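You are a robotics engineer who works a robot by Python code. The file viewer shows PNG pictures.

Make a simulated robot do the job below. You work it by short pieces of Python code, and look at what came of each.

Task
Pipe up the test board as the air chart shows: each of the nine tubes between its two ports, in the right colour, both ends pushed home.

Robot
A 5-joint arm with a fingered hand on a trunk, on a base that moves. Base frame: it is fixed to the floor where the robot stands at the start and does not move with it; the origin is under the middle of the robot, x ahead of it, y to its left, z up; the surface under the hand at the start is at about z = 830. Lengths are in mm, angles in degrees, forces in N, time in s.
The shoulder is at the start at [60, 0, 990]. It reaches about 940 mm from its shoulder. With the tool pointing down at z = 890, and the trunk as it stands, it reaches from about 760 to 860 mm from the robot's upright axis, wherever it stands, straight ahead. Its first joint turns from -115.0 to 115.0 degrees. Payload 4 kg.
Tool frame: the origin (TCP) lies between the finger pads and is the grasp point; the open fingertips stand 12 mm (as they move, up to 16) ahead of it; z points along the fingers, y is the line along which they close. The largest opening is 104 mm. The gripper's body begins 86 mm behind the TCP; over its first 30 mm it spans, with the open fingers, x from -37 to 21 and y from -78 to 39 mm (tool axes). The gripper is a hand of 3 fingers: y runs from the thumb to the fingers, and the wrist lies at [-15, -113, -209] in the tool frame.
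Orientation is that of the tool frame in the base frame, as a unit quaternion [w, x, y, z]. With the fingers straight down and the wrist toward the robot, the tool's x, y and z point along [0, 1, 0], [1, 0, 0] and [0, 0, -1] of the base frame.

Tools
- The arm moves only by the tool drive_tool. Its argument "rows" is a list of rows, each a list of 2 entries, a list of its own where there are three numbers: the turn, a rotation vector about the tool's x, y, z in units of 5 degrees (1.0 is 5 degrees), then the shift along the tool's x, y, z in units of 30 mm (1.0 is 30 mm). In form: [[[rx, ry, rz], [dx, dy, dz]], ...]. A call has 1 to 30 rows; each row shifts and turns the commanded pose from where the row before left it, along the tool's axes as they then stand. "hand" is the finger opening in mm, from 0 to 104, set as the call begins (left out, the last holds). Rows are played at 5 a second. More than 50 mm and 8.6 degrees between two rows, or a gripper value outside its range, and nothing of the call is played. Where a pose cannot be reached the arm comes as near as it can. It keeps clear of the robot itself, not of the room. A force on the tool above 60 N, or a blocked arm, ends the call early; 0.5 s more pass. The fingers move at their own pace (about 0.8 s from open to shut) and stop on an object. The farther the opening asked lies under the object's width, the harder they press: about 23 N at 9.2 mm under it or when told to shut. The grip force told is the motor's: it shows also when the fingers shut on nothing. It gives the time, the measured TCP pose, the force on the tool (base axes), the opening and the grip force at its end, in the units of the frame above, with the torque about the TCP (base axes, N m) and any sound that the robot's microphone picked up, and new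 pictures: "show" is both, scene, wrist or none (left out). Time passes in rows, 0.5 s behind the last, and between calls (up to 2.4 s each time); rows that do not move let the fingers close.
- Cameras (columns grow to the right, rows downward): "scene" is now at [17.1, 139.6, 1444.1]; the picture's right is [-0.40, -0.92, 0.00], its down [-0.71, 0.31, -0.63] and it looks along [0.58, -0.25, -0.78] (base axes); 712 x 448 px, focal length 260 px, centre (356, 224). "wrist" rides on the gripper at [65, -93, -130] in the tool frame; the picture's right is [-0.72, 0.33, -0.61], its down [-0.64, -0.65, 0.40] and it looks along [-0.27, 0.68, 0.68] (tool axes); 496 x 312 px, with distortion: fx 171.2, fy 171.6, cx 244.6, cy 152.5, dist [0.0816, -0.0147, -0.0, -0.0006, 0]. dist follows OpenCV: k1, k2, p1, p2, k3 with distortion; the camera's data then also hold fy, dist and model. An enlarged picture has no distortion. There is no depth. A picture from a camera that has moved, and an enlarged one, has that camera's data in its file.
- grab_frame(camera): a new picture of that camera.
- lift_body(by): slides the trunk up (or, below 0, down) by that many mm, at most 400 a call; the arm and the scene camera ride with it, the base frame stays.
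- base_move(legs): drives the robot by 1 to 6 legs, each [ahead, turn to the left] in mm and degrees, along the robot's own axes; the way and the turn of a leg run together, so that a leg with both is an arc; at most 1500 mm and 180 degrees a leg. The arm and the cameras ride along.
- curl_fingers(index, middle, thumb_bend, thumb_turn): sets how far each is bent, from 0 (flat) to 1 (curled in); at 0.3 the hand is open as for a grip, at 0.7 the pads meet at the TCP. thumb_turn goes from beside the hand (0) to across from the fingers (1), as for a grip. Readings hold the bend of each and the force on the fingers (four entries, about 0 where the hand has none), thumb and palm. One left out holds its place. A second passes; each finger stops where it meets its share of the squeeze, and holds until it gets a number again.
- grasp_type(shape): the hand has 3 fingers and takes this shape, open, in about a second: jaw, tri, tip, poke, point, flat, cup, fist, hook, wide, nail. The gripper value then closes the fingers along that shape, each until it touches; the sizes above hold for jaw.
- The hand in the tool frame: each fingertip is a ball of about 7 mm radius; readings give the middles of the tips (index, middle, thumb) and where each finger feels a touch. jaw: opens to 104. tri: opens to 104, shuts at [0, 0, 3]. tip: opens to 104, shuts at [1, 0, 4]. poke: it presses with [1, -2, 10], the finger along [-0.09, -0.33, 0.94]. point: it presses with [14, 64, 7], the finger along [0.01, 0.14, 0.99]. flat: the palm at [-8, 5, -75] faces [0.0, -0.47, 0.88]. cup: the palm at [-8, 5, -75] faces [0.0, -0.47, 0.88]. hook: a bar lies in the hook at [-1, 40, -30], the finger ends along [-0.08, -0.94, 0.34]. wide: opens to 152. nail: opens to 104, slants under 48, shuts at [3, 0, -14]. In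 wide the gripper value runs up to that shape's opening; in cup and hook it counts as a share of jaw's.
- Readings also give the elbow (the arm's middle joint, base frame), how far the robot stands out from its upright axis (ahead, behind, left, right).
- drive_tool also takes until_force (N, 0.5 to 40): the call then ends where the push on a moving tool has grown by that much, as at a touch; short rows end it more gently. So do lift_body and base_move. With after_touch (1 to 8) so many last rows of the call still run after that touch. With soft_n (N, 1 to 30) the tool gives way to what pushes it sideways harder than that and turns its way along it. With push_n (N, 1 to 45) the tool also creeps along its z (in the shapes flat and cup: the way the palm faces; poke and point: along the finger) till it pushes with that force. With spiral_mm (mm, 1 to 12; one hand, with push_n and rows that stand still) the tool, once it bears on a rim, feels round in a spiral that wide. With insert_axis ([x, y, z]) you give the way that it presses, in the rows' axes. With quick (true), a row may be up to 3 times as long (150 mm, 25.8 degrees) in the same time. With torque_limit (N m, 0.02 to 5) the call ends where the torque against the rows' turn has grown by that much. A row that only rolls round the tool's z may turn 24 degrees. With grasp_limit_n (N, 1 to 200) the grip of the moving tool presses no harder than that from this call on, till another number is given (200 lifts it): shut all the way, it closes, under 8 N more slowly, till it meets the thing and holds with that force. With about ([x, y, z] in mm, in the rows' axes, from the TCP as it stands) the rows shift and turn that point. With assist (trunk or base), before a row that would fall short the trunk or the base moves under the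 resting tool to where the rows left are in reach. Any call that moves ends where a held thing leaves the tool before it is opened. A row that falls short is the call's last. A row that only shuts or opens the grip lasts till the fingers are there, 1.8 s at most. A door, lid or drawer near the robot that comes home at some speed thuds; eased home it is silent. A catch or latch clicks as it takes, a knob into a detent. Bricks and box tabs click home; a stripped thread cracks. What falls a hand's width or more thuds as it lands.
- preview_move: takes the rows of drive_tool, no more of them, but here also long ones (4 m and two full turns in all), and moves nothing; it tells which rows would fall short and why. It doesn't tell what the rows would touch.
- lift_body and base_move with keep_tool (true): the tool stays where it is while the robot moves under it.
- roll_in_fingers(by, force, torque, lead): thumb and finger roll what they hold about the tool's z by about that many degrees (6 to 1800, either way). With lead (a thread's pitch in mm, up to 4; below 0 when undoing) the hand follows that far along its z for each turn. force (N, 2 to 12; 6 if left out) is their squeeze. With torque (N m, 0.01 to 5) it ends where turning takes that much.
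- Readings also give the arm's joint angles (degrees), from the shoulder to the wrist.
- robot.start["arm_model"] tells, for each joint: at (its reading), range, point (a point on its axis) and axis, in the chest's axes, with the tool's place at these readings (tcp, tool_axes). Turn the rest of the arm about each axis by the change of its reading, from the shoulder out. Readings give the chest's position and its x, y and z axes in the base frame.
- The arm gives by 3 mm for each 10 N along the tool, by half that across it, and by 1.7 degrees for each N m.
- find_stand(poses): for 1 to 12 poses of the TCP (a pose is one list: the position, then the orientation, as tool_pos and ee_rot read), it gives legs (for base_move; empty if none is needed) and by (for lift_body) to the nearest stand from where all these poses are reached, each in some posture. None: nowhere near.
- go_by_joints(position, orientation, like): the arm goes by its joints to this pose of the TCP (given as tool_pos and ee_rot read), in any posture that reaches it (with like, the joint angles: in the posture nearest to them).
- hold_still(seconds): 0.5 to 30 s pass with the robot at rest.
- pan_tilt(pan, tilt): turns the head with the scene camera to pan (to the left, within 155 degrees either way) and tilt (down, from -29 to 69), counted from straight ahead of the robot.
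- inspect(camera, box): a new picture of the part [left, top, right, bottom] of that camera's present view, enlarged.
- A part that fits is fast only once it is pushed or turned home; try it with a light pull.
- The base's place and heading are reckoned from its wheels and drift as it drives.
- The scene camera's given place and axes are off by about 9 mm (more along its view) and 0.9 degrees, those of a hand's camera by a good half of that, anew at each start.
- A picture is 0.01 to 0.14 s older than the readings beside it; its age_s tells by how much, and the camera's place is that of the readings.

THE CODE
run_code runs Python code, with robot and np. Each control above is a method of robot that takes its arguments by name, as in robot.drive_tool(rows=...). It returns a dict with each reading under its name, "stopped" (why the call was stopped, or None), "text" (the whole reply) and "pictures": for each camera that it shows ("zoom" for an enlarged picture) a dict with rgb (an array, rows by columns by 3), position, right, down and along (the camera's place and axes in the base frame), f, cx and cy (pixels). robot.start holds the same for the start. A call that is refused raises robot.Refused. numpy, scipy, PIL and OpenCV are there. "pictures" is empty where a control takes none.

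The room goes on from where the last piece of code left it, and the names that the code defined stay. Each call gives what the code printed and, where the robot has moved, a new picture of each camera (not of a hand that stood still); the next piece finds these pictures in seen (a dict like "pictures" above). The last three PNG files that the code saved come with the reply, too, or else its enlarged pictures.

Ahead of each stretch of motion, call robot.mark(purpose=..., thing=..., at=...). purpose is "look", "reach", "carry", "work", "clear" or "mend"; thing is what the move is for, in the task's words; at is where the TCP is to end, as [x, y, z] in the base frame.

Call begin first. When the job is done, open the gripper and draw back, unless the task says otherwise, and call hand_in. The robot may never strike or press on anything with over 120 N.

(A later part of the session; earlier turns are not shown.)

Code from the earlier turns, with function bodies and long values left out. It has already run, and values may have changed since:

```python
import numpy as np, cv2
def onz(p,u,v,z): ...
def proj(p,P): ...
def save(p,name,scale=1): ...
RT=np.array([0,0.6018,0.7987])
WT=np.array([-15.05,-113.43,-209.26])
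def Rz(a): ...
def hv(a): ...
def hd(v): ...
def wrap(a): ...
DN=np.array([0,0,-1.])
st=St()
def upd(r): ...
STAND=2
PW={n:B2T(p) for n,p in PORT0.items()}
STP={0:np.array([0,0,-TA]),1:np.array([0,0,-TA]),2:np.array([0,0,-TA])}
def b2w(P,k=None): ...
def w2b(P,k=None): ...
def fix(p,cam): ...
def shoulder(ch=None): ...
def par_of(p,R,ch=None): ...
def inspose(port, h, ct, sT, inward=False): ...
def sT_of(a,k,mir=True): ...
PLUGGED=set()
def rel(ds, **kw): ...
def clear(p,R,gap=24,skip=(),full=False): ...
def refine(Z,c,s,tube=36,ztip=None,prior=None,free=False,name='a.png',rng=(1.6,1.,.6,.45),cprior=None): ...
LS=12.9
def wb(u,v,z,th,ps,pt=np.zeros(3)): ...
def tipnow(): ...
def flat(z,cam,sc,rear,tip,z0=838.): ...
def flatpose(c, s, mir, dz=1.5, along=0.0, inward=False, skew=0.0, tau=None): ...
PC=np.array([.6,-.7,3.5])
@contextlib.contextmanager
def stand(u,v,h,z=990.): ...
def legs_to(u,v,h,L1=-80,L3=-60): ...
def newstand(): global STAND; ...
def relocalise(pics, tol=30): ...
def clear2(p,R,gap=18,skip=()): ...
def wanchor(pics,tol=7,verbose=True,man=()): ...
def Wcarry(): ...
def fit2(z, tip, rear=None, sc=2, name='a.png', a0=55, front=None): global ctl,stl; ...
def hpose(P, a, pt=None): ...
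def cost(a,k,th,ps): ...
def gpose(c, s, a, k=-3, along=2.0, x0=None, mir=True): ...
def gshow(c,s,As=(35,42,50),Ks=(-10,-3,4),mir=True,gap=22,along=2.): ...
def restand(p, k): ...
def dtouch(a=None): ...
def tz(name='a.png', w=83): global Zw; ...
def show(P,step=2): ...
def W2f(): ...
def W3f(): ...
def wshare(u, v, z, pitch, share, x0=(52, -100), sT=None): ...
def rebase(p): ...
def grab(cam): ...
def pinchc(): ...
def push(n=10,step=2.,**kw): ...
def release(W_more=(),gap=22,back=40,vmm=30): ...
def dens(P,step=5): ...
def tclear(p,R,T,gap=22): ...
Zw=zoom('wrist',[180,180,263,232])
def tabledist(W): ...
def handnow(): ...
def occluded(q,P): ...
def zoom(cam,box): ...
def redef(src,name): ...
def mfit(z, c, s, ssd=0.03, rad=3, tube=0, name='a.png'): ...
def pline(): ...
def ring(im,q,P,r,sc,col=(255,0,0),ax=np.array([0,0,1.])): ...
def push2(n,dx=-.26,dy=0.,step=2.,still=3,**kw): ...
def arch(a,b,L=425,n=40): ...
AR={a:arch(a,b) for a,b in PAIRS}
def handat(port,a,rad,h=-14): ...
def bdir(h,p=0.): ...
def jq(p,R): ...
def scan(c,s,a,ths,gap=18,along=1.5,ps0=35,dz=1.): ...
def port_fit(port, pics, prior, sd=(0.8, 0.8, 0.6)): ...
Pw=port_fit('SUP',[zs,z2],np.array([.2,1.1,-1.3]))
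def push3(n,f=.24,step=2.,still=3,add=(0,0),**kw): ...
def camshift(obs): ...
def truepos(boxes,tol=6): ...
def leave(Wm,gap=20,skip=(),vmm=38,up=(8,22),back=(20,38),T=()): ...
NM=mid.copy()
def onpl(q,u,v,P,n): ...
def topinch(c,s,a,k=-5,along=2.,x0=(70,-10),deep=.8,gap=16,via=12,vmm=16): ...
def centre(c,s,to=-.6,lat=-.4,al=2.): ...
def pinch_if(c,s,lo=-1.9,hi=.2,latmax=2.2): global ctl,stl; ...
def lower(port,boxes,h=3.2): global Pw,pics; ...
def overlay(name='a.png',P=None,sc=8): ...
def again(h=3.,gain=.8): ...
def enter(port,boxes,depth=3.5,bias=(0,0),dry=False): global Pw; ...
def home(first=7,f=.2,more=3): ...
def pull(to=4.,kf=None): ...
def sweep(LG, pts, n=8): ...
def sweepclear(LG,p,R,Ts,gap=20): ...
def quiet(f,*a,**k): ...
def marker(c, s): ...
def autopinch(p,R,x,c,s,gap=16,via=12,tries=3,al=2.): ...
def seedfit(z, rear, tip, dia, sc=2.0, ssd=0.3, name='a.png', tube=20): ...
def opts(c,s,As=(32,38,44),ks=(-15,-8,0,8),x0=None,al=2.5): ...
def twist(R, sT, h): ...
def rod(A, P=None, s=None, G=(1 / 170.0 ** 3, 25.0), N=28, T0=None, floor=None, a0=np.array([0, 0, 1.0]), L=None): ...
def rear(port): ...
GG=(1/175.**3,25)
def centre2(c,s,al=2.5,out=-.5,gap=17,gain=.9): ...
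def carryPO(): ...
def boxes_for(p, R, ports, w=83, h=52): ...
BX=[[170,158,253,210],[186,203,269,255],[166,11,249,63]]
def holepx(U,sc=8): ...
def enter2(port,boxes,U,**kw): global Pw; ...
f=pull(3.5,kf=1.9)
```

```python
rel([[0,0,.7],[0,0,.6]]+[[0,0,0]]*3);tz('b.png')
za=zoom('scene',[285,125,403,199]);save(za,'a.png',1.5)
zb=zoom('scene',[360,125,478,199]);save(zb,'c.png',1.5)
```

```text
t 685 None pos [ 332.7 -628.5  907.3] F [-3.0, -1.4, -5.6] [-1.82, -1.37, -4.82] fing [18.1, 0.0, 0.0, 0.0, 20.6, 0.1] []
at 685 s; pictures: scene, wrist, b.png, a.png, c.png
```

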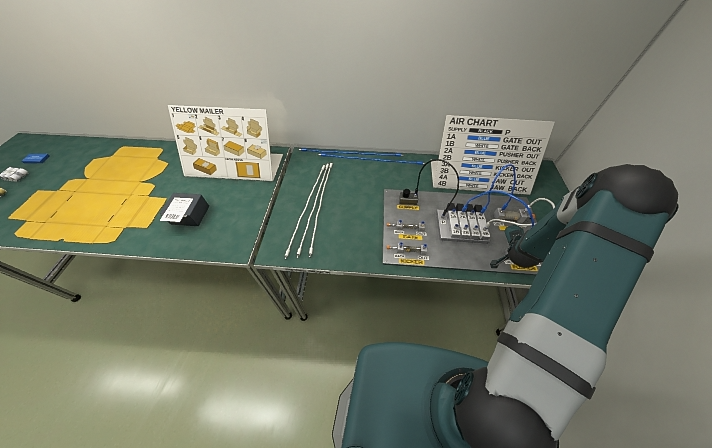

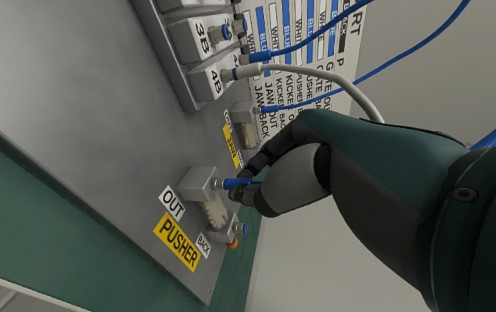

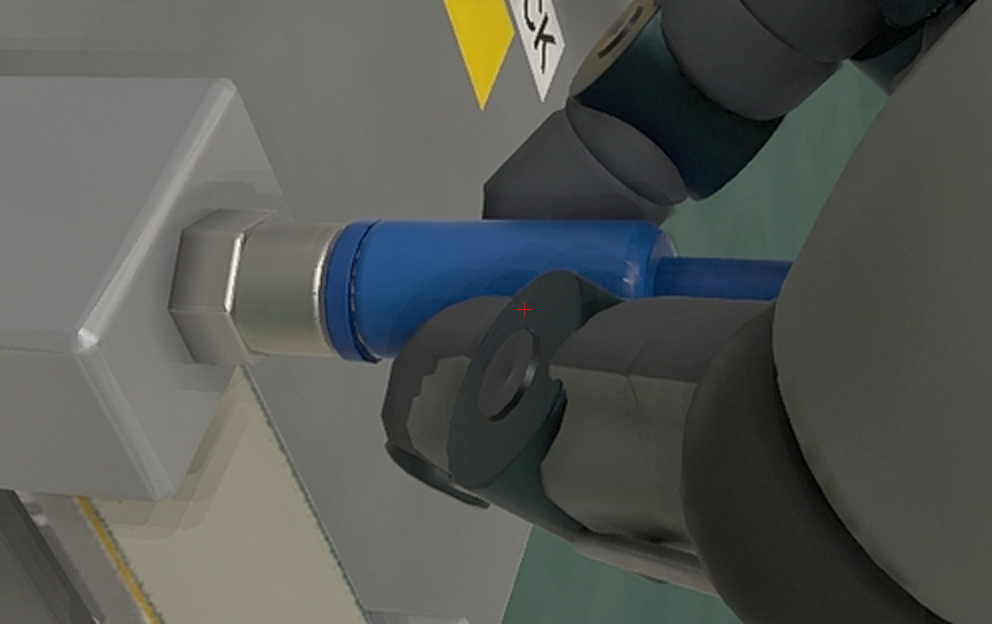

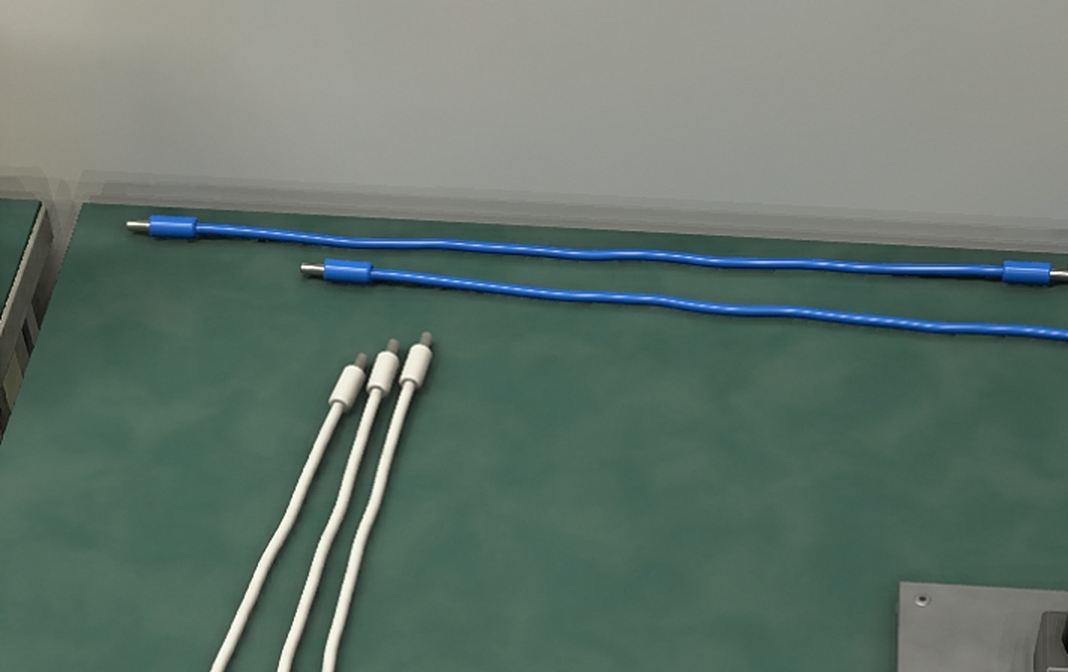

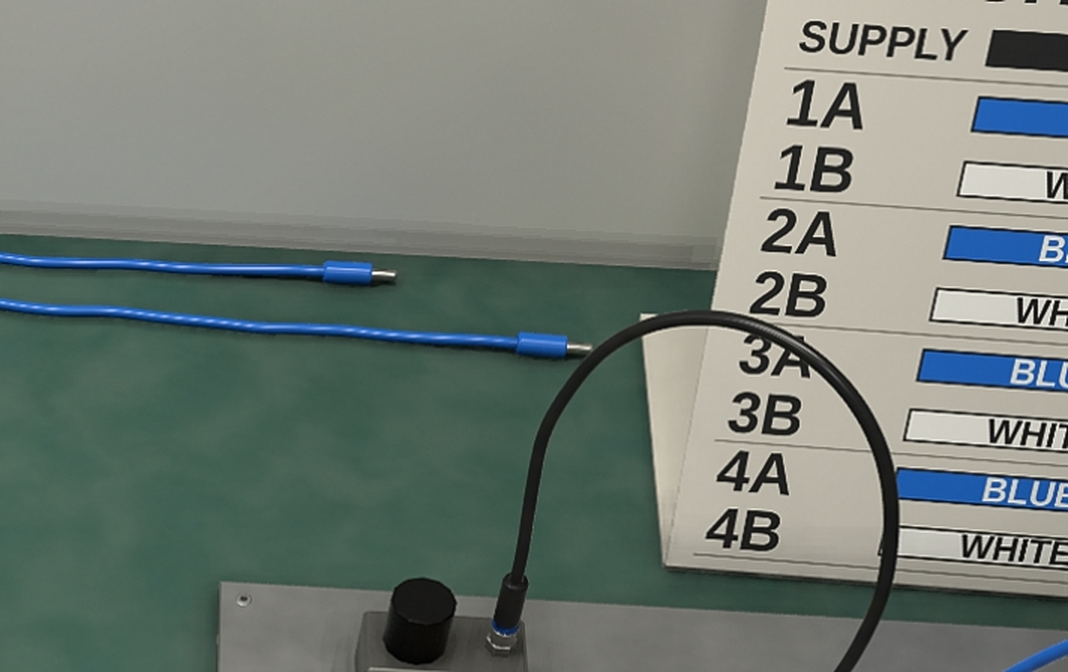

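```python
b1L=flat(za,'scene',1.5,(197,228),(127,226));b2L=flat(za,'scene',1.5,(371,273),(301,269))
b1R=flat(zb,'scene',1.5,(324,272),(397,276));b2R=flat(zb,'scene',1.5,(518,344),(592,350))
print(AR.keys(),NM,PC,RT,WT)
```

```text
len 39.5 board [918.54 245.57 838.  ] hd base 87 rel radial 65 dist 1175
len 39.0 board [888.54 142.53 838.  ] hd base 85 rel radial 67 dist 1104
len 40.1 board [ 916.97 -230.68  838.  ] hd base -95 rel radial -94 dist 1045
len 39.3 board [ 865.29 -333.52  838.  ] hd base -97 rel radial -90 dist 993
dict_keys(['4B', '4A', 'P', '1A', '1B', '2A', '2B', '3A', '3B']) [  2.45  -1.7  -14.85] [ 0.6 -0.7  3.5] [0.  0.6 0.8] [ -15.05 -113.43 -209.26]
at 685 s; pictures: none, as the robot has not moved
```

```python
LF=450
PAIR={'1A':'GO','1B':'GB','2A':'PO','2B':'PB','3A':'KO','3B':'KB','4A':'JO','4B':'JB','P':'SUP'}
def arch(a,b):
    Y,T,M=rod(rear(a),np.array(PW[b],float)+[0,0,LS],s=DN,G=GG);return np.r_[[PW[a]+[0,0,10]],Y]
def densify(Y,d=4):
    s=np.r_[0,np.cumsum(np.linalg.norm(np.diff(Y,axis=0),axis=1))];t=np.arange(0,s[-1],d);return np.c_[[np.interp(t,s,Y[:,i]) for i in range(3)]].T
AR2={a:densify(arch(a,b)) for a,b in PAIR.items()}
print({a:(round(AR2[a][:,2].max()),round(AR[a][:,2].max())) for a in AR2})
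def at_port(port,rad,a,k=-4,h=-13,dist=560):
    P=PW[port];S=P[:2]-(dist+60)*hv(rad)[:2]
    with stand(S[0],S[1],rad,1259):
        sT=sT_of(a,k);return inspose(port,h,PC+sT,sT)
def table(port,have,As=(33,40),rads=range(-60,81,10)):
    pl=set(PLUGGED)
    for a in As:
        o=[]
        for rad in rads:
            p,R=at_port(port,rad,a);d,H,W=clear(p,R,12,skip=(port,),full=True)
            best=min(((np.linalg.norm(W[:,None]-AR2[t][None],axis=2)-H[:,3:4]-3).min(),t) for t in have)
            D=np.linalg.norm(W[:,None]-AR2[best[1]][None],axis=2)-H[:,3:4];j=np.unravel_index(D.argmin(),D.shape)[1]
            o.append('%d:%d/%d(%s@%d)'%(rad,d.min(),best[0],best[1],AR2[best[1]][j,2]))
        print(port,a,' '.join(o))
base=['4B','4A','P','2A']
table('1A',base);table('GO',base);table('3A',base+['1A']);table('KO',base+['1A'])
```

```text
{'1A': (1102, 1091), '1B': (1088, 1076), '2A': (1089, 1077), '2B': (1077, 1064), '3A': (1076, 1064), '3B': (1059, 1045), '4A': (1115, 1104), '4B': (1098, 1087), 'P': (1094, 1083)}
1A 33 -60:17/-2(P@946) -50:19/0(P@970) -40:21/-2(P@970) -30:22/-3(P@970) -20:20/-4(P@1001) -10:18/-3(P@997) 0:15/-4(P@997) 10:13/-2(P@997) 20:11/0(P@989) 30:10/-4(P@966) 40:7/-8(P@958) 50:4/-28(2A@1086) 60:1/-47(2A@1086) 70:-1/-35(4B@1060) 80:-2/-47(4B@1088)
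1A 40 -60:17/0(P@942) -50:19/-1(P@966) -40:21/-6(P@966) -30:21/-7(P@966) -20:19/-2(P@962) -10:16/0(P@958) 0:13/0(P@954) 10:11/-1(P@950) 20:10/-4(P@950) 30:9/-7(P@958) 40:7/-9(P@950) 50:3/-27(2A@1079) 60:0/-51(2A@1080) 70:-2/-47(4B@1057) 80:-4/-42(4B@1090)
GO 33 -60:24/74(P@902) -50:24/77(P@902) -40:24/81(P@902) -30:24/84(P@898) -20:24/86(P@898) -10:24/89(P@898) 0:24/88(P@898) 10:24/86(P@890) 20:25/83(P@890) 30:25/81(P@890) 40:25/79(P@890) 50:25/76(P@1017) 60:25/61(P@1017) 70:24/38(2A@1082) 80:24/12(2A@1077)
GO 40 -60:25/76(P@902) -50:25/80(P@902) -40:25/83(P@898) -30:25/85(P@898) -20:25/88(P@898) -10:25/90(P@890) 0:25/87(P@890) 10:25/84(P@890) 20:25/82(P@890) 30:25/80(P@890) 40:25/78(P@890) 50:25/77(P@890) 60:25/68(2A@1087) 70:25/38(2A@1085) 80:25/10(2A@1080)
3A 33 -60:7/-21(1A@1096) -50:11/-11(1A@1010) -40:15/-5(1A@1002) -30:19/-5(2A@1001) -20:16/-6(2A@994) -10:11/-5(2A@994) 0:6/-3(2A@990) 10:1/-5(2A@974) 20:-2/-9(2A@966) 30:-3/-25(2A@1077) 40:-4/-44(2A@1075) 50:-3/-28(2A@1073) 60:0/-18(4B@1057) 70:-1/-13(4B@1094) 80:-2/-25(4B@1094)
3A 40 -60:6/-22(1A@1002) -50:11/-17(1A@1002) -40:15/-13(1A@998) -30:17/-9(1A@990) -20:12/-7(1A@986) -10:7/-4(1A@986) 0:1/-4(2A@962) 10:-3/-8(2A@962) 20:-4/-8(2A@958) 30:-4/-18(2A@1068) 40:-3/-40(2A@1063) 50:-1/-30(2A@1063) 60:0/-19(4B@1010) 70:-2/-9(4B@1002) 80:-4/-12(4B@1088)
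KO 33 -60:24/47(1A@957) -50:24/50(1A@933) -40:24/54(1A@937) -30:24/59(1A@937) -20:24/66(1A@937) -10:24/73(1A@945) 0:24/78(1A@945) 10:24/83(1A@949) 20:24/86(1A@909) 30:24/90(1A@901) 40:24/92(1A@901) 50:24/94(1A@901) 60:24/94(1A@901) 70:24/92(1A@897) 80:24/89(2A@1083)
KO 40 -60:25/48(1A@933) -50:25/52(1A@933) -40:25/58(1A@933) -30:25/64(1A@933) -20:25/72(1A@937) -10:25/78(1A@913) 0:25/82(1A@909) 10:25/85(1A@909) 20:25/89(1A@901) 30:25/91(1A@901) 40:25/93(1A@901) 50:25/95(1A@897) 60:25/92(1A@897) 70:25/90(1A@897) 80:25/84(2A@1075)
at 685 s; pictures: none, as the robot has not moved
```

```python
def ang(R,s,h):
    b=hv(h-STP[STAND][2]+90);y=R[:,1]-s*(R[:,1]@s);b=b-s*(b@s);return np.degrees(np.arctan2(np.cross(b,y)@s,b@y))%360
def relscan(P,h,pt,rads,a=36,dist=450,ks=(-8,-3,4),z=1259):
    for rad in rads:
        S=np.array(P[:2])-(dist+60)*hv(rad)[:2];o=[]
        with stand(S[0],S[1],rad,z):
            c=w2b(np.array(P,float));s=bdir(h,pt)
            for k in ks:
                for p,R,x in gpose(c,s,a,k,2.):
                    if jq(p,R)[0]: o.append('k%d(%d,%d) ang%d cl%d'%(k,x[0],x[1],ang(R,s,h),min(clear2(p,R,16)[:2])))
        print('rad',rad,'rel',round(wrap(h-rad)),' | '.join(o))
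print('hanging');relscan((180,-430,765),180,-45,range(-80,81,20))
print('standing -25');relscan((420,-100,846),90,-25,range(10,71,10),dist=550)
print('standing -45');relscan((420,-100,853),90,-45,range(-10,91,20),dist=550)
for port,h in (('1A',100),('3A',110),('1B',86),('3B',108)):
    def fl(Y):
        top=np.where((Y[:,0]>302)&(Y[:,1]<-165),841.,832.)+3;top[-1]+=10;pen=np.maximum(top-Y[:,2],0);return pen,np.tile([0,0,-1.],(len(Y),1))
    t=np.linspace(.05,2.4,29);T0=np.cos(t)[:,None]*np.array([0,0,1.])+np.sin(t)[:,None]*hv(h)
    Y,T,M=rod(rear(port),G=GG,floor=fl,T0=T0);print(port,Y[-1].round(),'pitch %.0f'%np.degrees(np.arcsin(T[-1,2])))
```

```text
hanging
rad -80 rel -100 k-8(142,-168) ang166 cl27 | k-8(64,-99) ang265 cl6 | k-3(135,-167) ang172 cl39 | k-3(71,-107) ang255 cl9 | k4(122,-162) ang184 cl48 | k4(84,-123) ang236 cl18
rad -60 rel -120 k-8(72,-88) ang252 cl14 | k-3(78,-95) ang245 cl15 | k4(87,-106) ang232 cl21
rad -40 rel -140 k-8(76,-74) ang244 cl19 | k-3(81,-79) ang239 cl19 | k4(88,-87) ang231 cl22
rad -20 rel -160 k-8(78,-58) ang239 cl22 | k-3(82,-62) ang236 cl21 | k4(88,-69) ang230 cl23
rad 0 rel -180 k-8(78,-42) ang235 cl24 | k-3(82,-46) ang233 cl23 | k4(88,-51) ang229 cl23
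rad 20 rel 160 k-8(78,-27) ang230 cl27 | k-3(82,-29) ang230 cl25 | k4(88,-33) ang228 cl24
rad 40 rel 140 k-8(76,-12) ang225 cl30 | k-3(81,-13) ang226 cl27 | k4(87,-15) ang227 cl24
rad 60 rel 120 k-8(72,1) ang217 cl34 | k-3(78,1) ang220 cl31 | k4(87,1) ang226 cl25
rad 80 rel 100 k-8(62,11) ang203 cl40 | k-3(70,12) ang209 cl37 | k4(84,17) ang221 cl28 | k4(124,56) ang279 cl-7
standing -25
rad 10 rel 80 
rad 20 rel 70 
rad 30 rel 60 k-8(29,33) ang165 cl0 | k-8(62,56) ang205 cl1
rad 40 rel 50 k-8(1,15) ang128 cl-7 | k-8(73,73) ang219 cl-1 | k-3(10,18) ang137 cl-4 | k-3(63,62) ang206 cl0
rad 50 rel 40 k-8(-13,2) ang106 cl-56 | k-8(77,86) ang224 cl-2 | k-3(-7,2) ang110 cl-30 | k-3(70,78) ang216 cl-1 | k4(1,2) ang116 cl-11 | k4(60,65) ang201 cl1
rad 60 rel 30 k-8(79,98) ang228 cl-2 | k-3(73,92) ang222 cl-2 | k4(-10,-14) ang93 cl-50 | k4(66,81) ang211 cl0
rad 70 rel 20 k-8(80,110) ang231 cl-3 | k-3(75,104) ang226 cl-3 | k4(69,95) ang218 cl-2
standing -45
rad -10 rel 100 k-8(62,11) ang202 cl11 | k-3(70,12) ang208 cl9 | k4(83,17) ang221 cl6
rad 10 rel 80 k-8(43,13) ang176 cl10 | k-3(114,68) ang265 cl0 | k-3(52,14) ang183 cl12 | k4(99,50) ang242 cl2 | k4(67,21) ang198 cl9
rad 30 rel 60 k-8(20,4) ang141 cl4 | k-8(110,85) ang257 cl4 | k-3(26,4) ang145 cl5 | k-3(103,78) ang249 cl4 | k4(93,64) ang234 cl4 | k4(36,5) ang152 cl8
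rad 50 rel 40 k-8(1,-10) ang107 cl-3 | k-8(104,99) ang247 cl5 | k-3(6,-12) ang108 cl1 | k-3(99,93) ang241 cl5 | k4(13,-14) ang110 cl3 | k4(92,83) ang231 cl4
rad 70 rel 20 k-8(-8,-27) ang79 cl-47 | k-8(102,116) ang241 cl6 | k-3(-4,-30) ang78 cl-36 | k-3(97,111) ang237 cl5 | k4(1,-35) ang76 cl-27 | k4(91,103) ang230 cl5
rad 90 rel 0 k-8(-11,-45) ang53 cl-74 | k-8(101,134) ang236 cl6 | k-3(-7,-49) ang51 cl-66 | k-3(97,130) ang233 cl5 | k4(-1,-56) ang46 cl-55 | k4(91,123) ang229 cl5
1A [463. -67. 845.] pitch -39
3A [ 401. -156.  845.] pitch -39
1B [481. -62. 845.] pitch -39
3B [ 341. -151.  845.] pitch -39
at 685 s; pictures: none, as the robot has not moved
```

```python
import itertools
RADS=list(range(-50,71,10));CL={}
for port in ['1A','3A','1B','2B','3B','GO','KO','GB','KB','PB']:
    for rad in RADS:
        p,R=at_port(port,rad,34);d,H,W=clear(p,R,12,skip=(port,),full=True)
        for t in AR2:
            D=np.linalg.norm(W[:,None]-AR2[t][None],axis=2)-H[:,3:4]-3;zz=AR2[t][:,2]
            CL[port,rad,t]=(D+np.where(zz<945,-3,0)[None]).min()
        CL[port,rad,'x']=d.min()
for port in ['1A','3A','1B','2B','3B','GO','KO','GB','KB','PB']:
    print(port,'      ',' '.join('%4d'%r for r in RADS))
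    print('   base  ',' '.join('%4d'%min(CL[port,r,t] for t in base+['x']) for r in RADS))
    for t in ['1A','3A','1B','2B','3B']:
        if port not in (t,PAIR[t]) and min(CL[port,r,t] for r in RADS)<10: print('   %s    '%t,' '.join('%4d'%CL[port,r,t] for r in RADS))
```

```text
1A         -50  -40  -30  -20  -10    0   10   20   30   40   50   60   70
   base      0   -3   -4   -2   -2   -3   -1    0   -5   -9  -28  -48  -37
   3A        8  -14  -36  -40  -20   -4    3    9   12   12   10    4   -2
   1B      -27  -15  -13  -16  -16  -22  -26  -20  -11   -6   -2    1    3
   2B       57   55   51   44   37   29   18    3  -12  -27  -41  -33  -11
   3B        1  -19  -37  -39  -31  -37  -36  -30  -27  -18   -9    0    7
3A         -50  -40  -30  -20  -10    0   10   20   30   40   50   60   70
   base      0   -3   -4   -5   -4   -2   -6  -10  -24  -43  -28  -17  -11
   1A      -13   -6   -2    0   -1    2    7   12   13   16   22   29   35
   1B      -41  -26  -12    3   17   25   31   34   34   35   36   41   43
   2B       27   20    9   -1  -12  -24  -28  -29  -31  -42  -34  -14   11
   3B      -19  -34  -33  -32  -21  -13   -7   -3    2    6    8    9    8
1B         -50  -40  -30  -20  -10    0   10   20   30   40   50   60   70
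   base      8   12   14   18   19   17   15   13   12   12   12    2  -22
   3A      -40  -30  -13    4   20   32   40   47   52   57   61   65   59
   2B       22   24   23   21   19   16   14   12   11    8    5    0  -22
   3B      -30  -18   -4    8   16   19   21   22   22   20   17   12    7
2B         -50  -40  -30  -20  -10    0   10   20   30   40   50   60   70
   base     17   21   25   22   19   17   15   13   12   12    5  -17  -40
   3A      -22   -7   12   29   46   55   60   65   67   65   62   60   58
   1B      -14  -16  -14  -13  -10   -7   -9   -8  -12   -7   -2    1    5
   3B      -22   -9    5    9   12   14   14   12   11    8    4    0   -5
3B         -50  -40  -30  -20  -10    0   10   20   30   40   50   60   70
   base     17   21   22   20   18   15   13   11   10    7   -9  -25  -30
   3A       -7   15   29   35   41   45   48   52   54   57   59   58   56
   1B       -2    2    5    7    6    6   10   13   13   17   22   29   36
   2B       -3   -1    1    0    1    0   -4   -9  -11   -7   -2  -22  -44
GO         -50  -40  -30  -20  -10    0   10   20   30   40   50   60   70
   base     24   24   24   24   24   24   25   25   25   25   25   25   25
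   3A       64   49   34   19    4  -10  -23  -31  -26  -16   -7    0   -2
   1B       -4    3    9   13   14   16   21   24   27   30   23    6  -10
   3B        9   -6  -22  -36  -34  -23  -13   -6   -2   -2   -5  -18  -33
KO         -50  -40  -30  -20  -10    0   10   20   30   40   50   60   70
   base     24   24   24   24   24   24   24   24   24   25   24   24   24
   3B      -13   -9   -3    0    0    5   12   20   25   28   33   40   47
GB         -50  -40  -30  -20  -10    0   10   20   30   40   50   60   70
   base     24   24   24   24   24   24   24   24   24   24   24   24   24
   1A       70   73   72   70   67   65   63   62   52   39   26   12    0
   3A      114  113  110  101   85   68   52   35   16   -2  -21  -36  -40
   3B       67   58   46   32   17    3  -10  -23  -36  -41  -31  -42  -38
KB         -50  -40  -30  -20  -10    0   10   20   30   40   50   60   70
   base     24   24   24   24   24   24   24   24   24   24   24   24   24
PB         -50  -40  -30  -20  -10    0   10   20   30   40   50   60   70
   base      8   14   18   19   19   20   23   25   27   28   28   28   28
at 685 s; pictures: none, as the robot has not moved
```

```python
print([l for l in st.r['text'].split('\n') if 'stands out' in l or 'ahead' in l]);print({k:v for k,v in st.r.items() if 'stand' in k or 'out' in k})
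Wm=[wb(335,-560,965,42,-38),wb(270,-450,1000,48,-18),wb(235,-335,1010,53,0)]
robot.mark(purpose='clear',thing='blue tube 2A–PUSHER OUT',at=Wm[-1][:3].round().tolist())
r=leave(Wm,gap=20,skip=('PO',),T=[AR2['2A']])
za=zoom('scene',[440,170,558,244]);save(za,'a.png',1.5);zb=zoom('scene',[460,205,578,279]);save(zb,'b.png',1.5)
```

```text
['stands out: [630.0, 286.0, 326.0, 326.0]']
{"joints allow a turn about the tool's z of": [0.0, 0.0], 'stands out': [630.0, 286.0, 326.0, 326.0]}
n 12 all ok False qmin [  2.  21.   0. 110.   0. -38. -45.] qmax [ 24.  55.   0. 150.   0. -28.  -0.]
[43.5, 70.4, 77.7, 93.5, 115.8, 134.4, 144.6, 151.0, 156.5, 159.5, 156.2, 155.3]
[8, 14, 35, 63, 91, 119, 147, 175, 202, 228, 247, 256]
NOT REACHABLE
at 685 s; pictures: a.png, b.png
```

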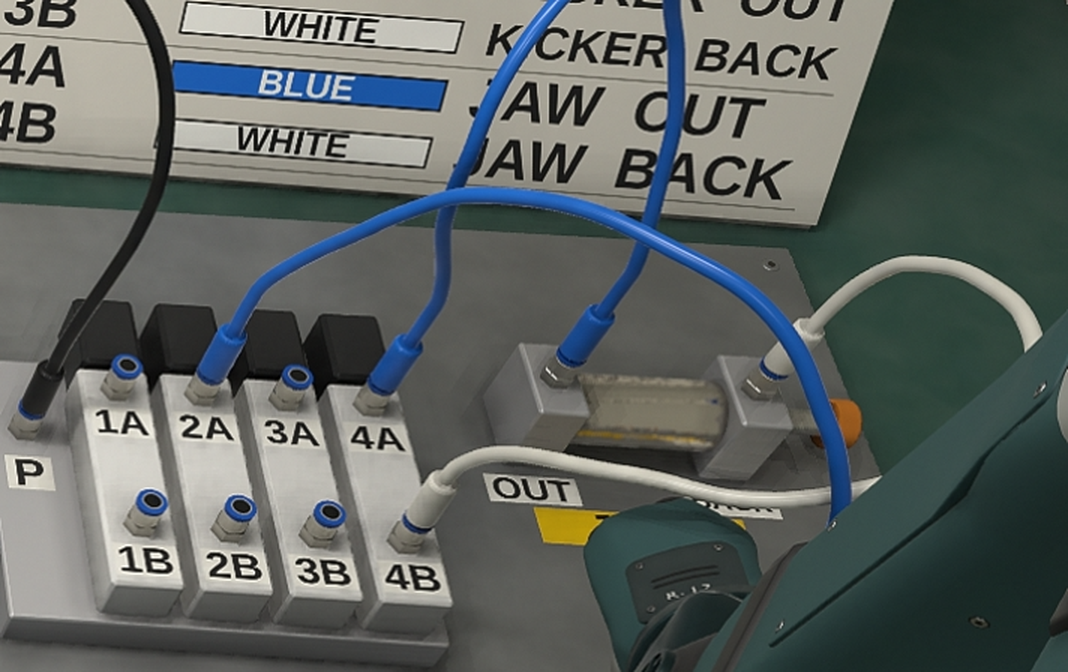

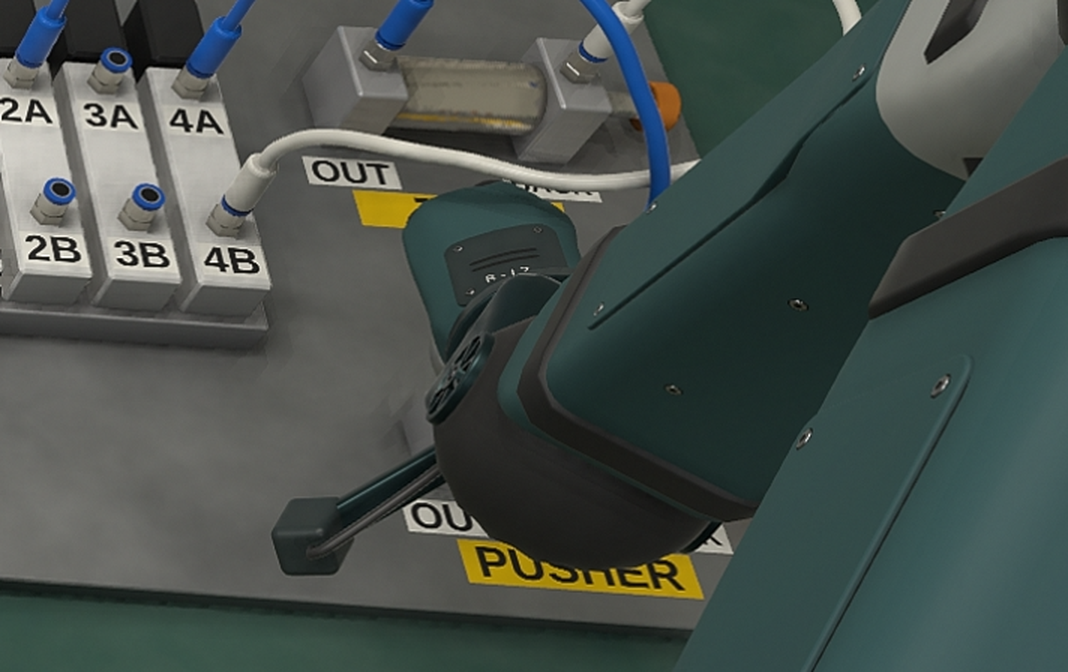

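```python
Wm=[wb(335,-560,965,42,-38),wb(295,-450,995,48,-18),wb(285,-340,1000,53,0)]
robot.mark(purpose='clear',thing='blue tube 2A–PUSHER OUT',at=Wm[-1][:3].round().tolist())
r=leave(Wm,gap=20,skip=('PO',),T=[AR2['2A']])
gs=grab('scene');q=fix(gs,'scene')
for px in [(607,637),(576,632),(153,596),(998,665)]: print(px,b2w(onz(q,px[0]/2,px[1]/2,5.)))
print(st.r['stands out']);save(gs,'s.png',2)
```

```text
n 11 all ok True qmin [  2.  27.   0. 110.   0. -38. -45.] qmax [ 24.  55.   0. 140.   0. -24.  -0.]
[44.2, 71.2, 79.7, 95.1, 115.4, 134.6, 142.5, 145.4, 132.9, 123.0, 119.9]
[9, 14, 37, 67, 95, 123, 147, 170, 192, 209, 217]
t 686 None pos [ 332.5 -628.5  906.8] F [-0.7, -0.1, 0.1] None fing [0.0, 0.1, 0.0, 0.0, 0.0, 0.0] []
t 689 stop None pos [ 267.4 -340.7 1000.9] err [ 1.79 -1.07  0.9 ] rot err 0.3 F [0.1, 0.0, -0.1] gap 23.2 grip 0.0
(607, 637) [317.57 266.47   5.  ]
(576, 632) [325.28 367.57   5.  ]
(153, 596) [ 332.14 1784.49    5.  ]
(998, 665) [ 327.57 -946.05    5.  ]
[523.0, 286.0, 326.0, 326.0]
at 689 s; pictures: scene, wrist, s.png
```

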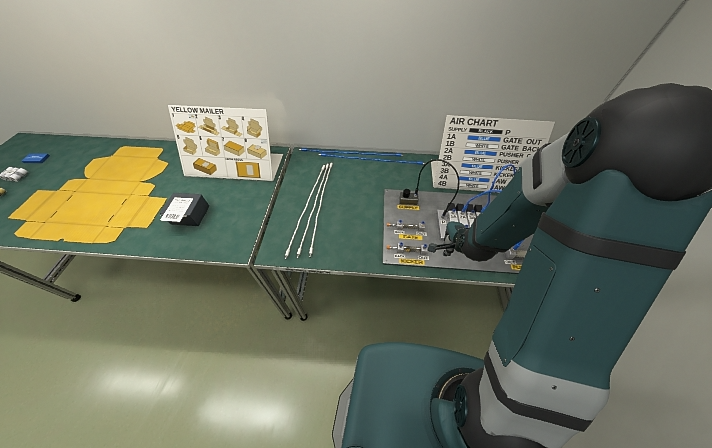

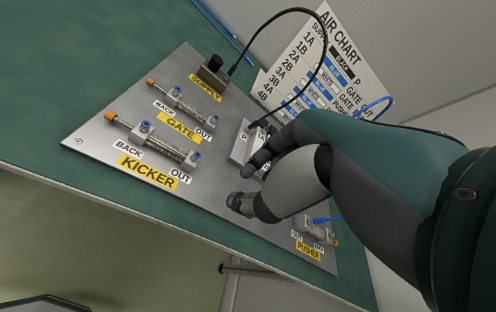

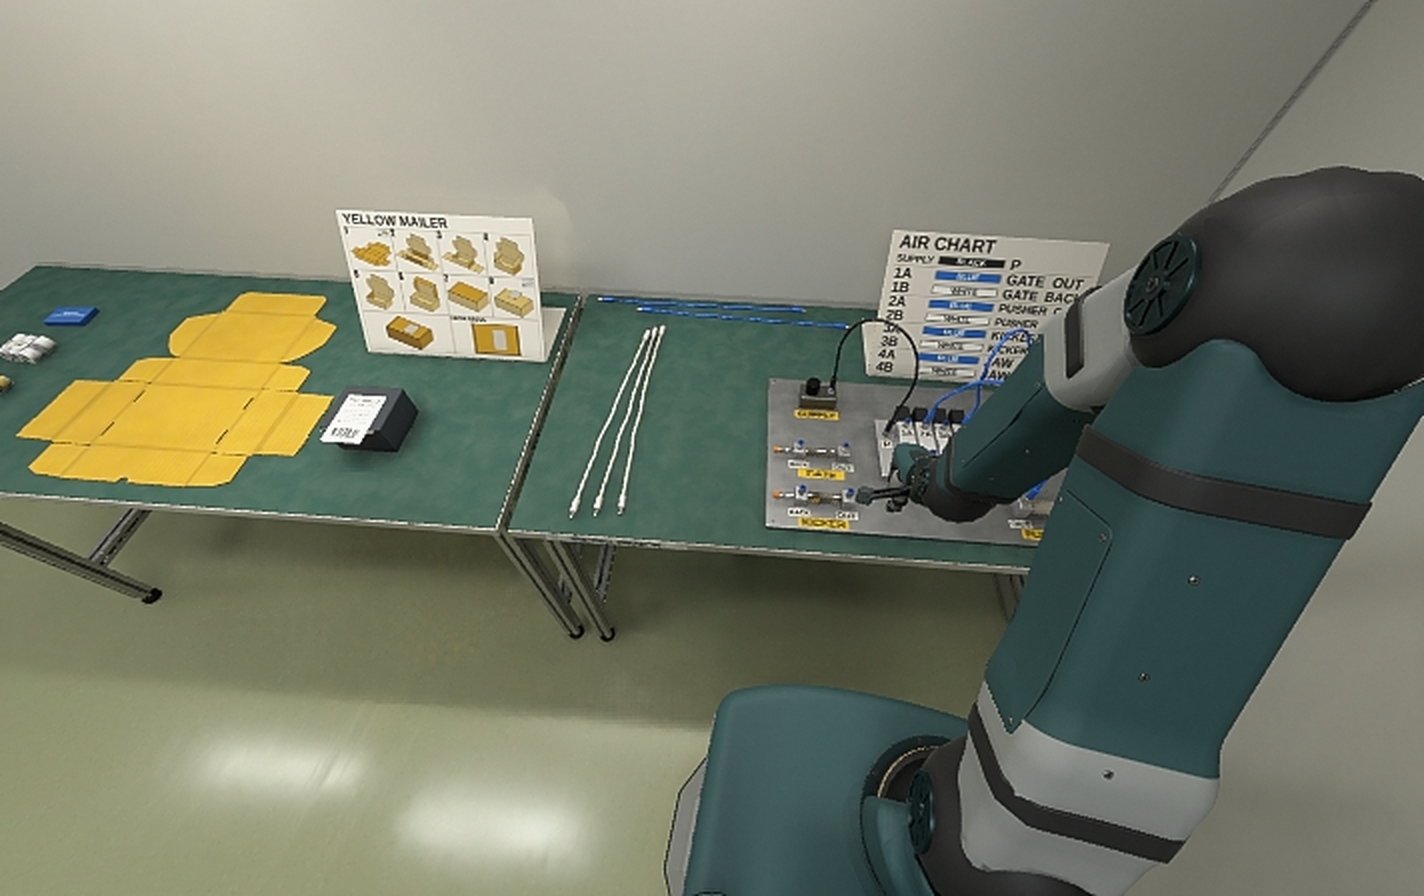

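```python
for z_ in (-60,-100,-140,-180):
    print(z_,[ (st.cR.T@(onz(q,px[0]/2,px[1]/2,st.cp[2]+z_)-st.cp))[:2].round().tolist() for px in [(730,692),(820,686),(960,714),(700,790),(865,800),(935,737)]])
for z_ in (200,300,400):print(z_,[ (st.cR.T@(onz(q,px[0]/2,px[1]/2,z_)-st.cp))[:2].round().tolist() for px in [(705,760),(680,795),(665,865)]])
print(STP)
def nailpose(c,s,tau=0.,tilt=0.,dz=0.):
    pass
import re
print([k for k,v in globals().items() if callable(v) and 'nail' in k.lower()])
for nm,(c,s) in dict(b2L=b2L,b1R=b1R,b1L=b1L,b2R=b2R).items():
  for S in [(55,-130),(55,-80),(55,-30),(75,-80)]:
    with stand(S[0],S[1],0,1035):
        mir=wrap(hd(s)-hd(c-shoulder()))>0
        p,R,tau,sk=flatpose(c,s,mir);p=c-R@NM
        w=p+R@WT-shoulder();print(nm,S,'tau %.0f'%tau,'wrist dist %.0f'%np.linalg.norm(w),np.round(par_of(p,R)),jq(p,R)[0],'wrist',b2w(p+R@WT).round())
```

```text
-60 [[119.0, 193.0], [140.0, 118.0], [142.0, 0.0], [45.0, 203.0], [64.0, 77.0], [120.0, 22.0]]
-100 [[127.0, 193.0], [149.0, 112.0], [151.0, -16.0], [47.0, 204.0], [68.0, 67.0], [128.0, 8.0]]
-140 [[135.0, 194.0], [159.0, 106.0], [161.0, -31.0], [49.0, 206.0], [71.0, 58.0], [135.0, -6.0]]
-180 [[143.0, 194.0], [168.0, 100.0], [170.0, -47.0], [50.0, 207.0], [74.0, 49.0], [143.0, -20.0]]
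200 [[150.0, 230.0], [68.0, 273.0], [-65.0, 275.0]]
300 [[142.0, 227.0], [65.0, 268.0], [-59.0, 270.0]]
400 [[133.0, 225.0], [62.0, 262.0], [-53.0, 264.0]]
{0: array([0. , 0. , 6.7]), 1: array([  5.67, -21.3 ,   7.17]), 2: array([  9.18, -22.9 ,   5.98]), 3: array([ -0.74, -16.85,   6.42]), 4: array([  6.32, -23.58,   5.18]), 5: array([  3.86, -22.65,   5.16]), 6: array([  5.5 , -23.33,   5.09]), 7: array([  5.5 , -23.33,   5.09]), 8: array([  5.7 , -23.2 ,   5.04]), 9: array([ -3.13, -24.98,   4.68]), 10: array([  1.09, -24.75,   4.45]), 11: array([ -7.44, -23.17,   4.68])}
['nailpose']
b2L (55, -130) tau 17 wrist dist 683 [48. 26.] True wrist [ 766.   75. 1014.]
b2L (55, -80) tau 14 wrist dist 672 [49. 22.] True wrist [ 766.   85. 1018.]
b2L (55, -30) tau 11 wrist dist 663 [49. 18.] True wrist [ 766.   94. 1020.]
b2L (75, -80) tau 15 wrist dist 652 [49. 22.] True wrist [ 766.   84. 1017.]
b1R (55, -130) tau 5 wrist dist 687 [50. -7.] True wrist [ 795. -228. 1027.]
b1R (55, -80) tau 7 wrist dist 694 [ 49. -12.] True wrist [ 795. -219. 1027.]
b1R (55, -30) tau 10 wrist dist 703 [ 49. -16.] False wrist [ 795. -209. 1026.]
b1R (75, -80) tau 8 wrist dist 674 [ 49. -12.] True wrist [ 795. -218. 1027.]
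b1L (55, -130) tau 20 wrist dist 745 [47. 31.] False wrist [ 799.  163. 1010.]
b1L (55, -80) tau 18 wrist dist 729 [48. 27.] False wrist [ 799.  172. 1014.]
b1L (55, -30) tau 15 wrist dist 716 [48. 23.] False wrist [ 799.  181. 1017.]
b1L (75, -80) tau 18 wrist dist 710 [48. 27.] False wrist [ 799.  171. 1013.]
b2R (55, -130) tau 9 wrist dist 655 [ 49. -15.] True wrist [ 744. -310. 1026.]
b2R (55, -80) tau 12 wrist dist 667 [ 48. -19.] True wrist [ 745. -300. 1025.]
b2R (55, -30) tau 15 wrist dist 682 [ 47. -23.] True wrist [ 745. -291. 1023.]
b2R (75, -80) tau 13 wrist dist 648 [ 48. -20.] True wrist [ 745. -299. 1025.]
at 689 s; pictures: none, as the robot has not moved
```

```python
LG=legs_to(62,-105,0,110,150);print(np.round(LG,1))
sweepclear(LG,st.p,st.R,[AR2[k] for k in ('P','2A','4A','4B')])
def basepath(LG,n=6):
    x,y,h=st.base;P=b2w(np.r_[x,y,0])[:2];h=h+STP[STAND][2];o=[]
    for L,t in LG:
        for i in range(n): P=P+L/n*hv(h+t/n/2)[:2];h+=t/n;o.append((P.copy(),h))
    C=np.array([[135,200],[168,100],[170,0],[168,-100],[135,-200],[-150,200],[-150,-200]]);B=np.array([[286,326],[286,-326],[-286,326],[-286,-326]])
    cu=max((P+(Rz(h)[:2,:2]@C.T).T)[:,0].max() for P,h in o)
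    def ld(P,h,F): e=np.abs(Rz(-h)[:2,:2]@(np.array(F)-P))-[286,326];return np.linalg.norm(np.maximum(e,0))-25
    print('chest front u %.0f'%cu,'legs',[round(min(ld(P,h,F) for P,h in o)) for F in ((318,266),(325,368),(327,-946))],'end',o[-1])
basepath(LG)
```

```text
[[110.   67.7]
 [ 65.4   0. ]
 [150.  -60.6]]
tubes [207, 299, 419, 533, 590, 594, 597, 602, 561, 467, 358, 237]
tcp [[321, -271], [309, -50], [203, 144], [158, 210], [170, 231], [182, 253], [366, 168], [502, 18]]
chest front u 232 legs [20, 97, 381] end (array([  62.31, -104.83]), np.float64(-1.7763568394002505e-14))
at 689 s; pictures: none, as the robot has not moved
```

```python
robot.mark(purpose='reach',thing='blue tube for 1A–GATE OUT',at=np.round(b2L[0]).tolist())
r=upd(robot.base_move(legs=LG));print(r['stopped'],st.base,r['clock']);newstand()
gs=grab('scene');save(gs,'s.png',2);q=fix(gs,'scene')
print({n:np.round(proj(q,w2b(PW[n]))) for n in PW if n not in PLUGGED},proj(q,b2L[0]))
```

```text
None [ 52.6 -85.7  -3.3] 695.5
{'1A': array([544., 286.]), '3A': array([569., 291.]), '1B': array([549., 308.]), '2B': array([562., 310.]), '3B': array([575., 313.]), 'GO': array([504., 296.]), 'GB': array([476., 291.]), 'KO': array([508., 330.]), 'KB': array([478., 323.]), 'PB': array([662., 359.])} [383.23 189.49]
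at 696 s; pictures: scene, wrist, s.png
```

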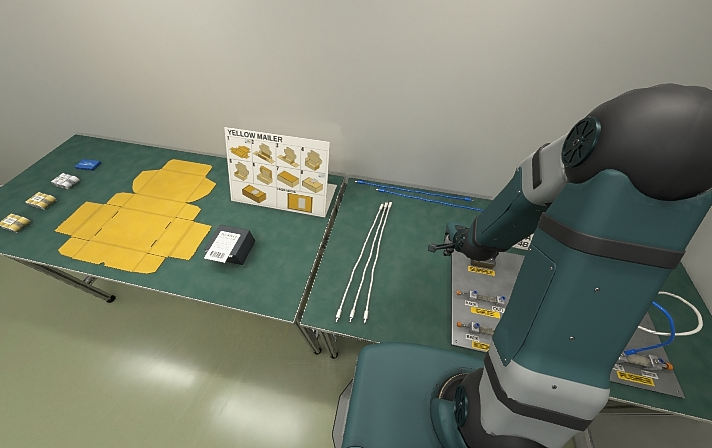

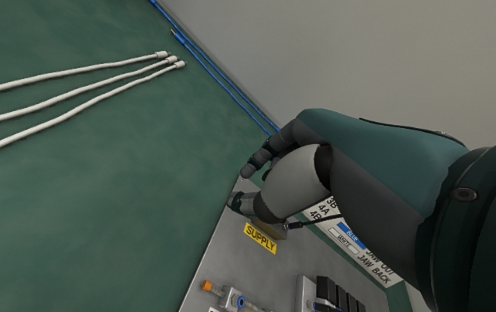

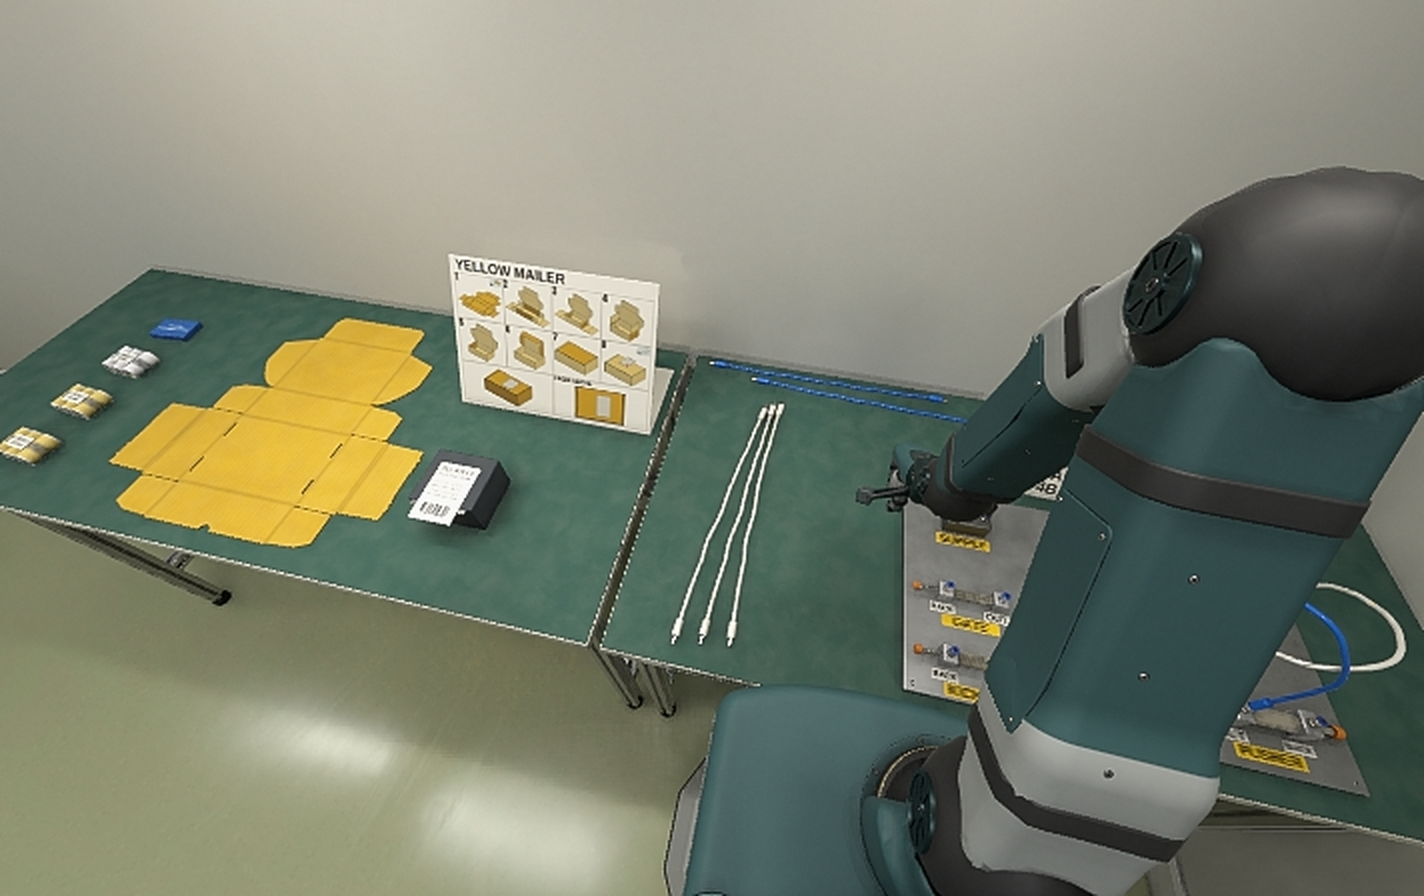

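```python
z1=zoom('scene',[440,270,558,344]);z2=zoom('scene',[594,325,712,399]);relocalise([(z1,'scene'),(z2,'scene')])
za=zoom('scene',[335,160,453,234]);save(za,'a.png',1.5)
zw=zoom('wrist',[135,10,218,62]);save(zw,'b.png',2)
```

```text
[('KB', np.float64(0.1)), ('GO', np.float64(0.1)), ('GB', np.float64(0.1)), ('PB', np.float64(0.1))] [ -0.54 -23.28   4.42] base at [  58.5  -104.68    0.  ] hd 1.1
at 696 s; pictures: a.png, b.png
```

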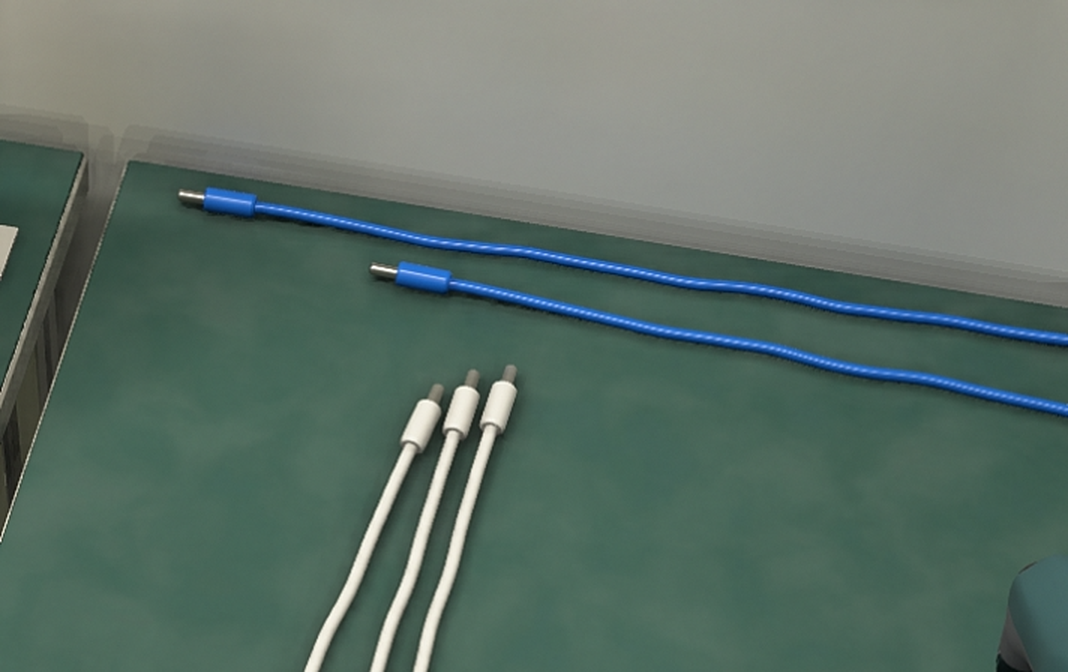

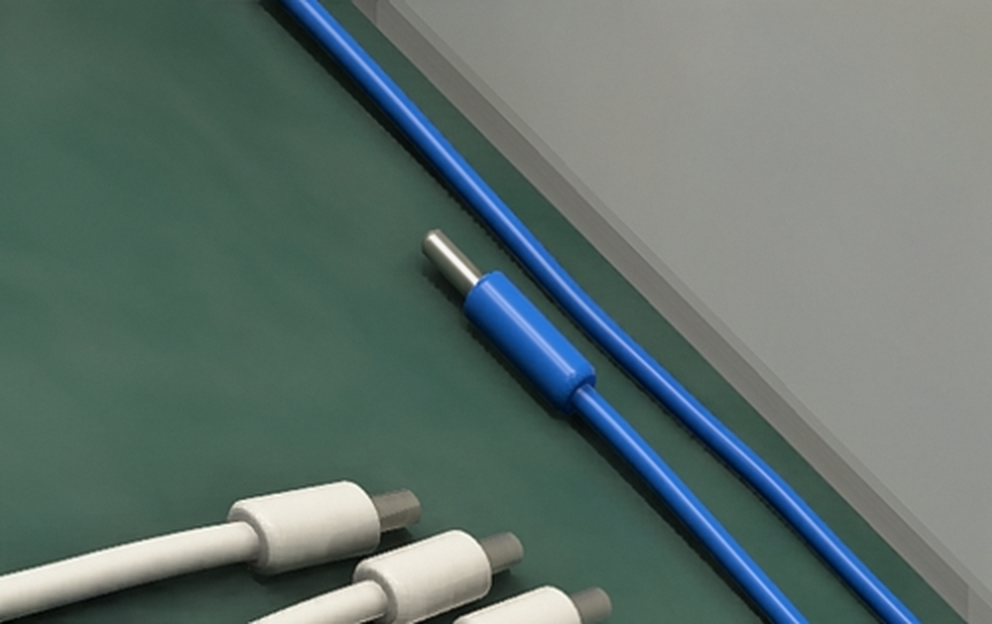

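```python
c,s=flat(za,'scene',1.5,(449,283),(370,269))
c,s,_=refine({'scene':za,'wrist':zw},c,s,tube=20,ztip=832,name='c.png');print(b2w(c),hd(s)+STP[STAND][2]);cb,sb=c,s
qa=fix(za,'scene')
for px in [(130,161),(600,235),(1060,307)]: print('back edge',b2w(onz(qa,px[0]/1.5,px[1]/1.5,832)))
for px in [(510,368),(472,371),(437,386)]: print('white far tip',b2w(onz(qa,px[0]/1.5,px[1]/1.5,838)))
for px in [(430,241),(520,251)]: print('b1',b2w(onz(qa,px[0]/1.5,px[1]/1.5,835)))
z3=zoom('scene',[560,0,712,95]);save(z3,'d.png',1.5)
```

```text
len 39.5 board [887.9  143.57 838.  ] hd base 84 rel radial 71 dist 808
cost 46 n [64, 44] c [898.62  98.11 838.14] hd 82 pitch -6 sd [0.31 0.16 0.23] [0.9 0.5] 
[887.85 143.75 838.14] 85.9828512556131
back edge [942.25 304.52 832.  ]
back edge [942.37  61.95 832.  ]
back edge [ 942.78 -164.13  832.  ]
white far tip [839.32  93.96 838.  ]
white far tip [833.5  111.38 838.  ]
white far tip [820.57 126.21 838.  ]
b1 [916.69 144.5  835.  ]
b1 [919.66  99.67 835.  ]
at 696 s; pictures: c.png, d.png
```

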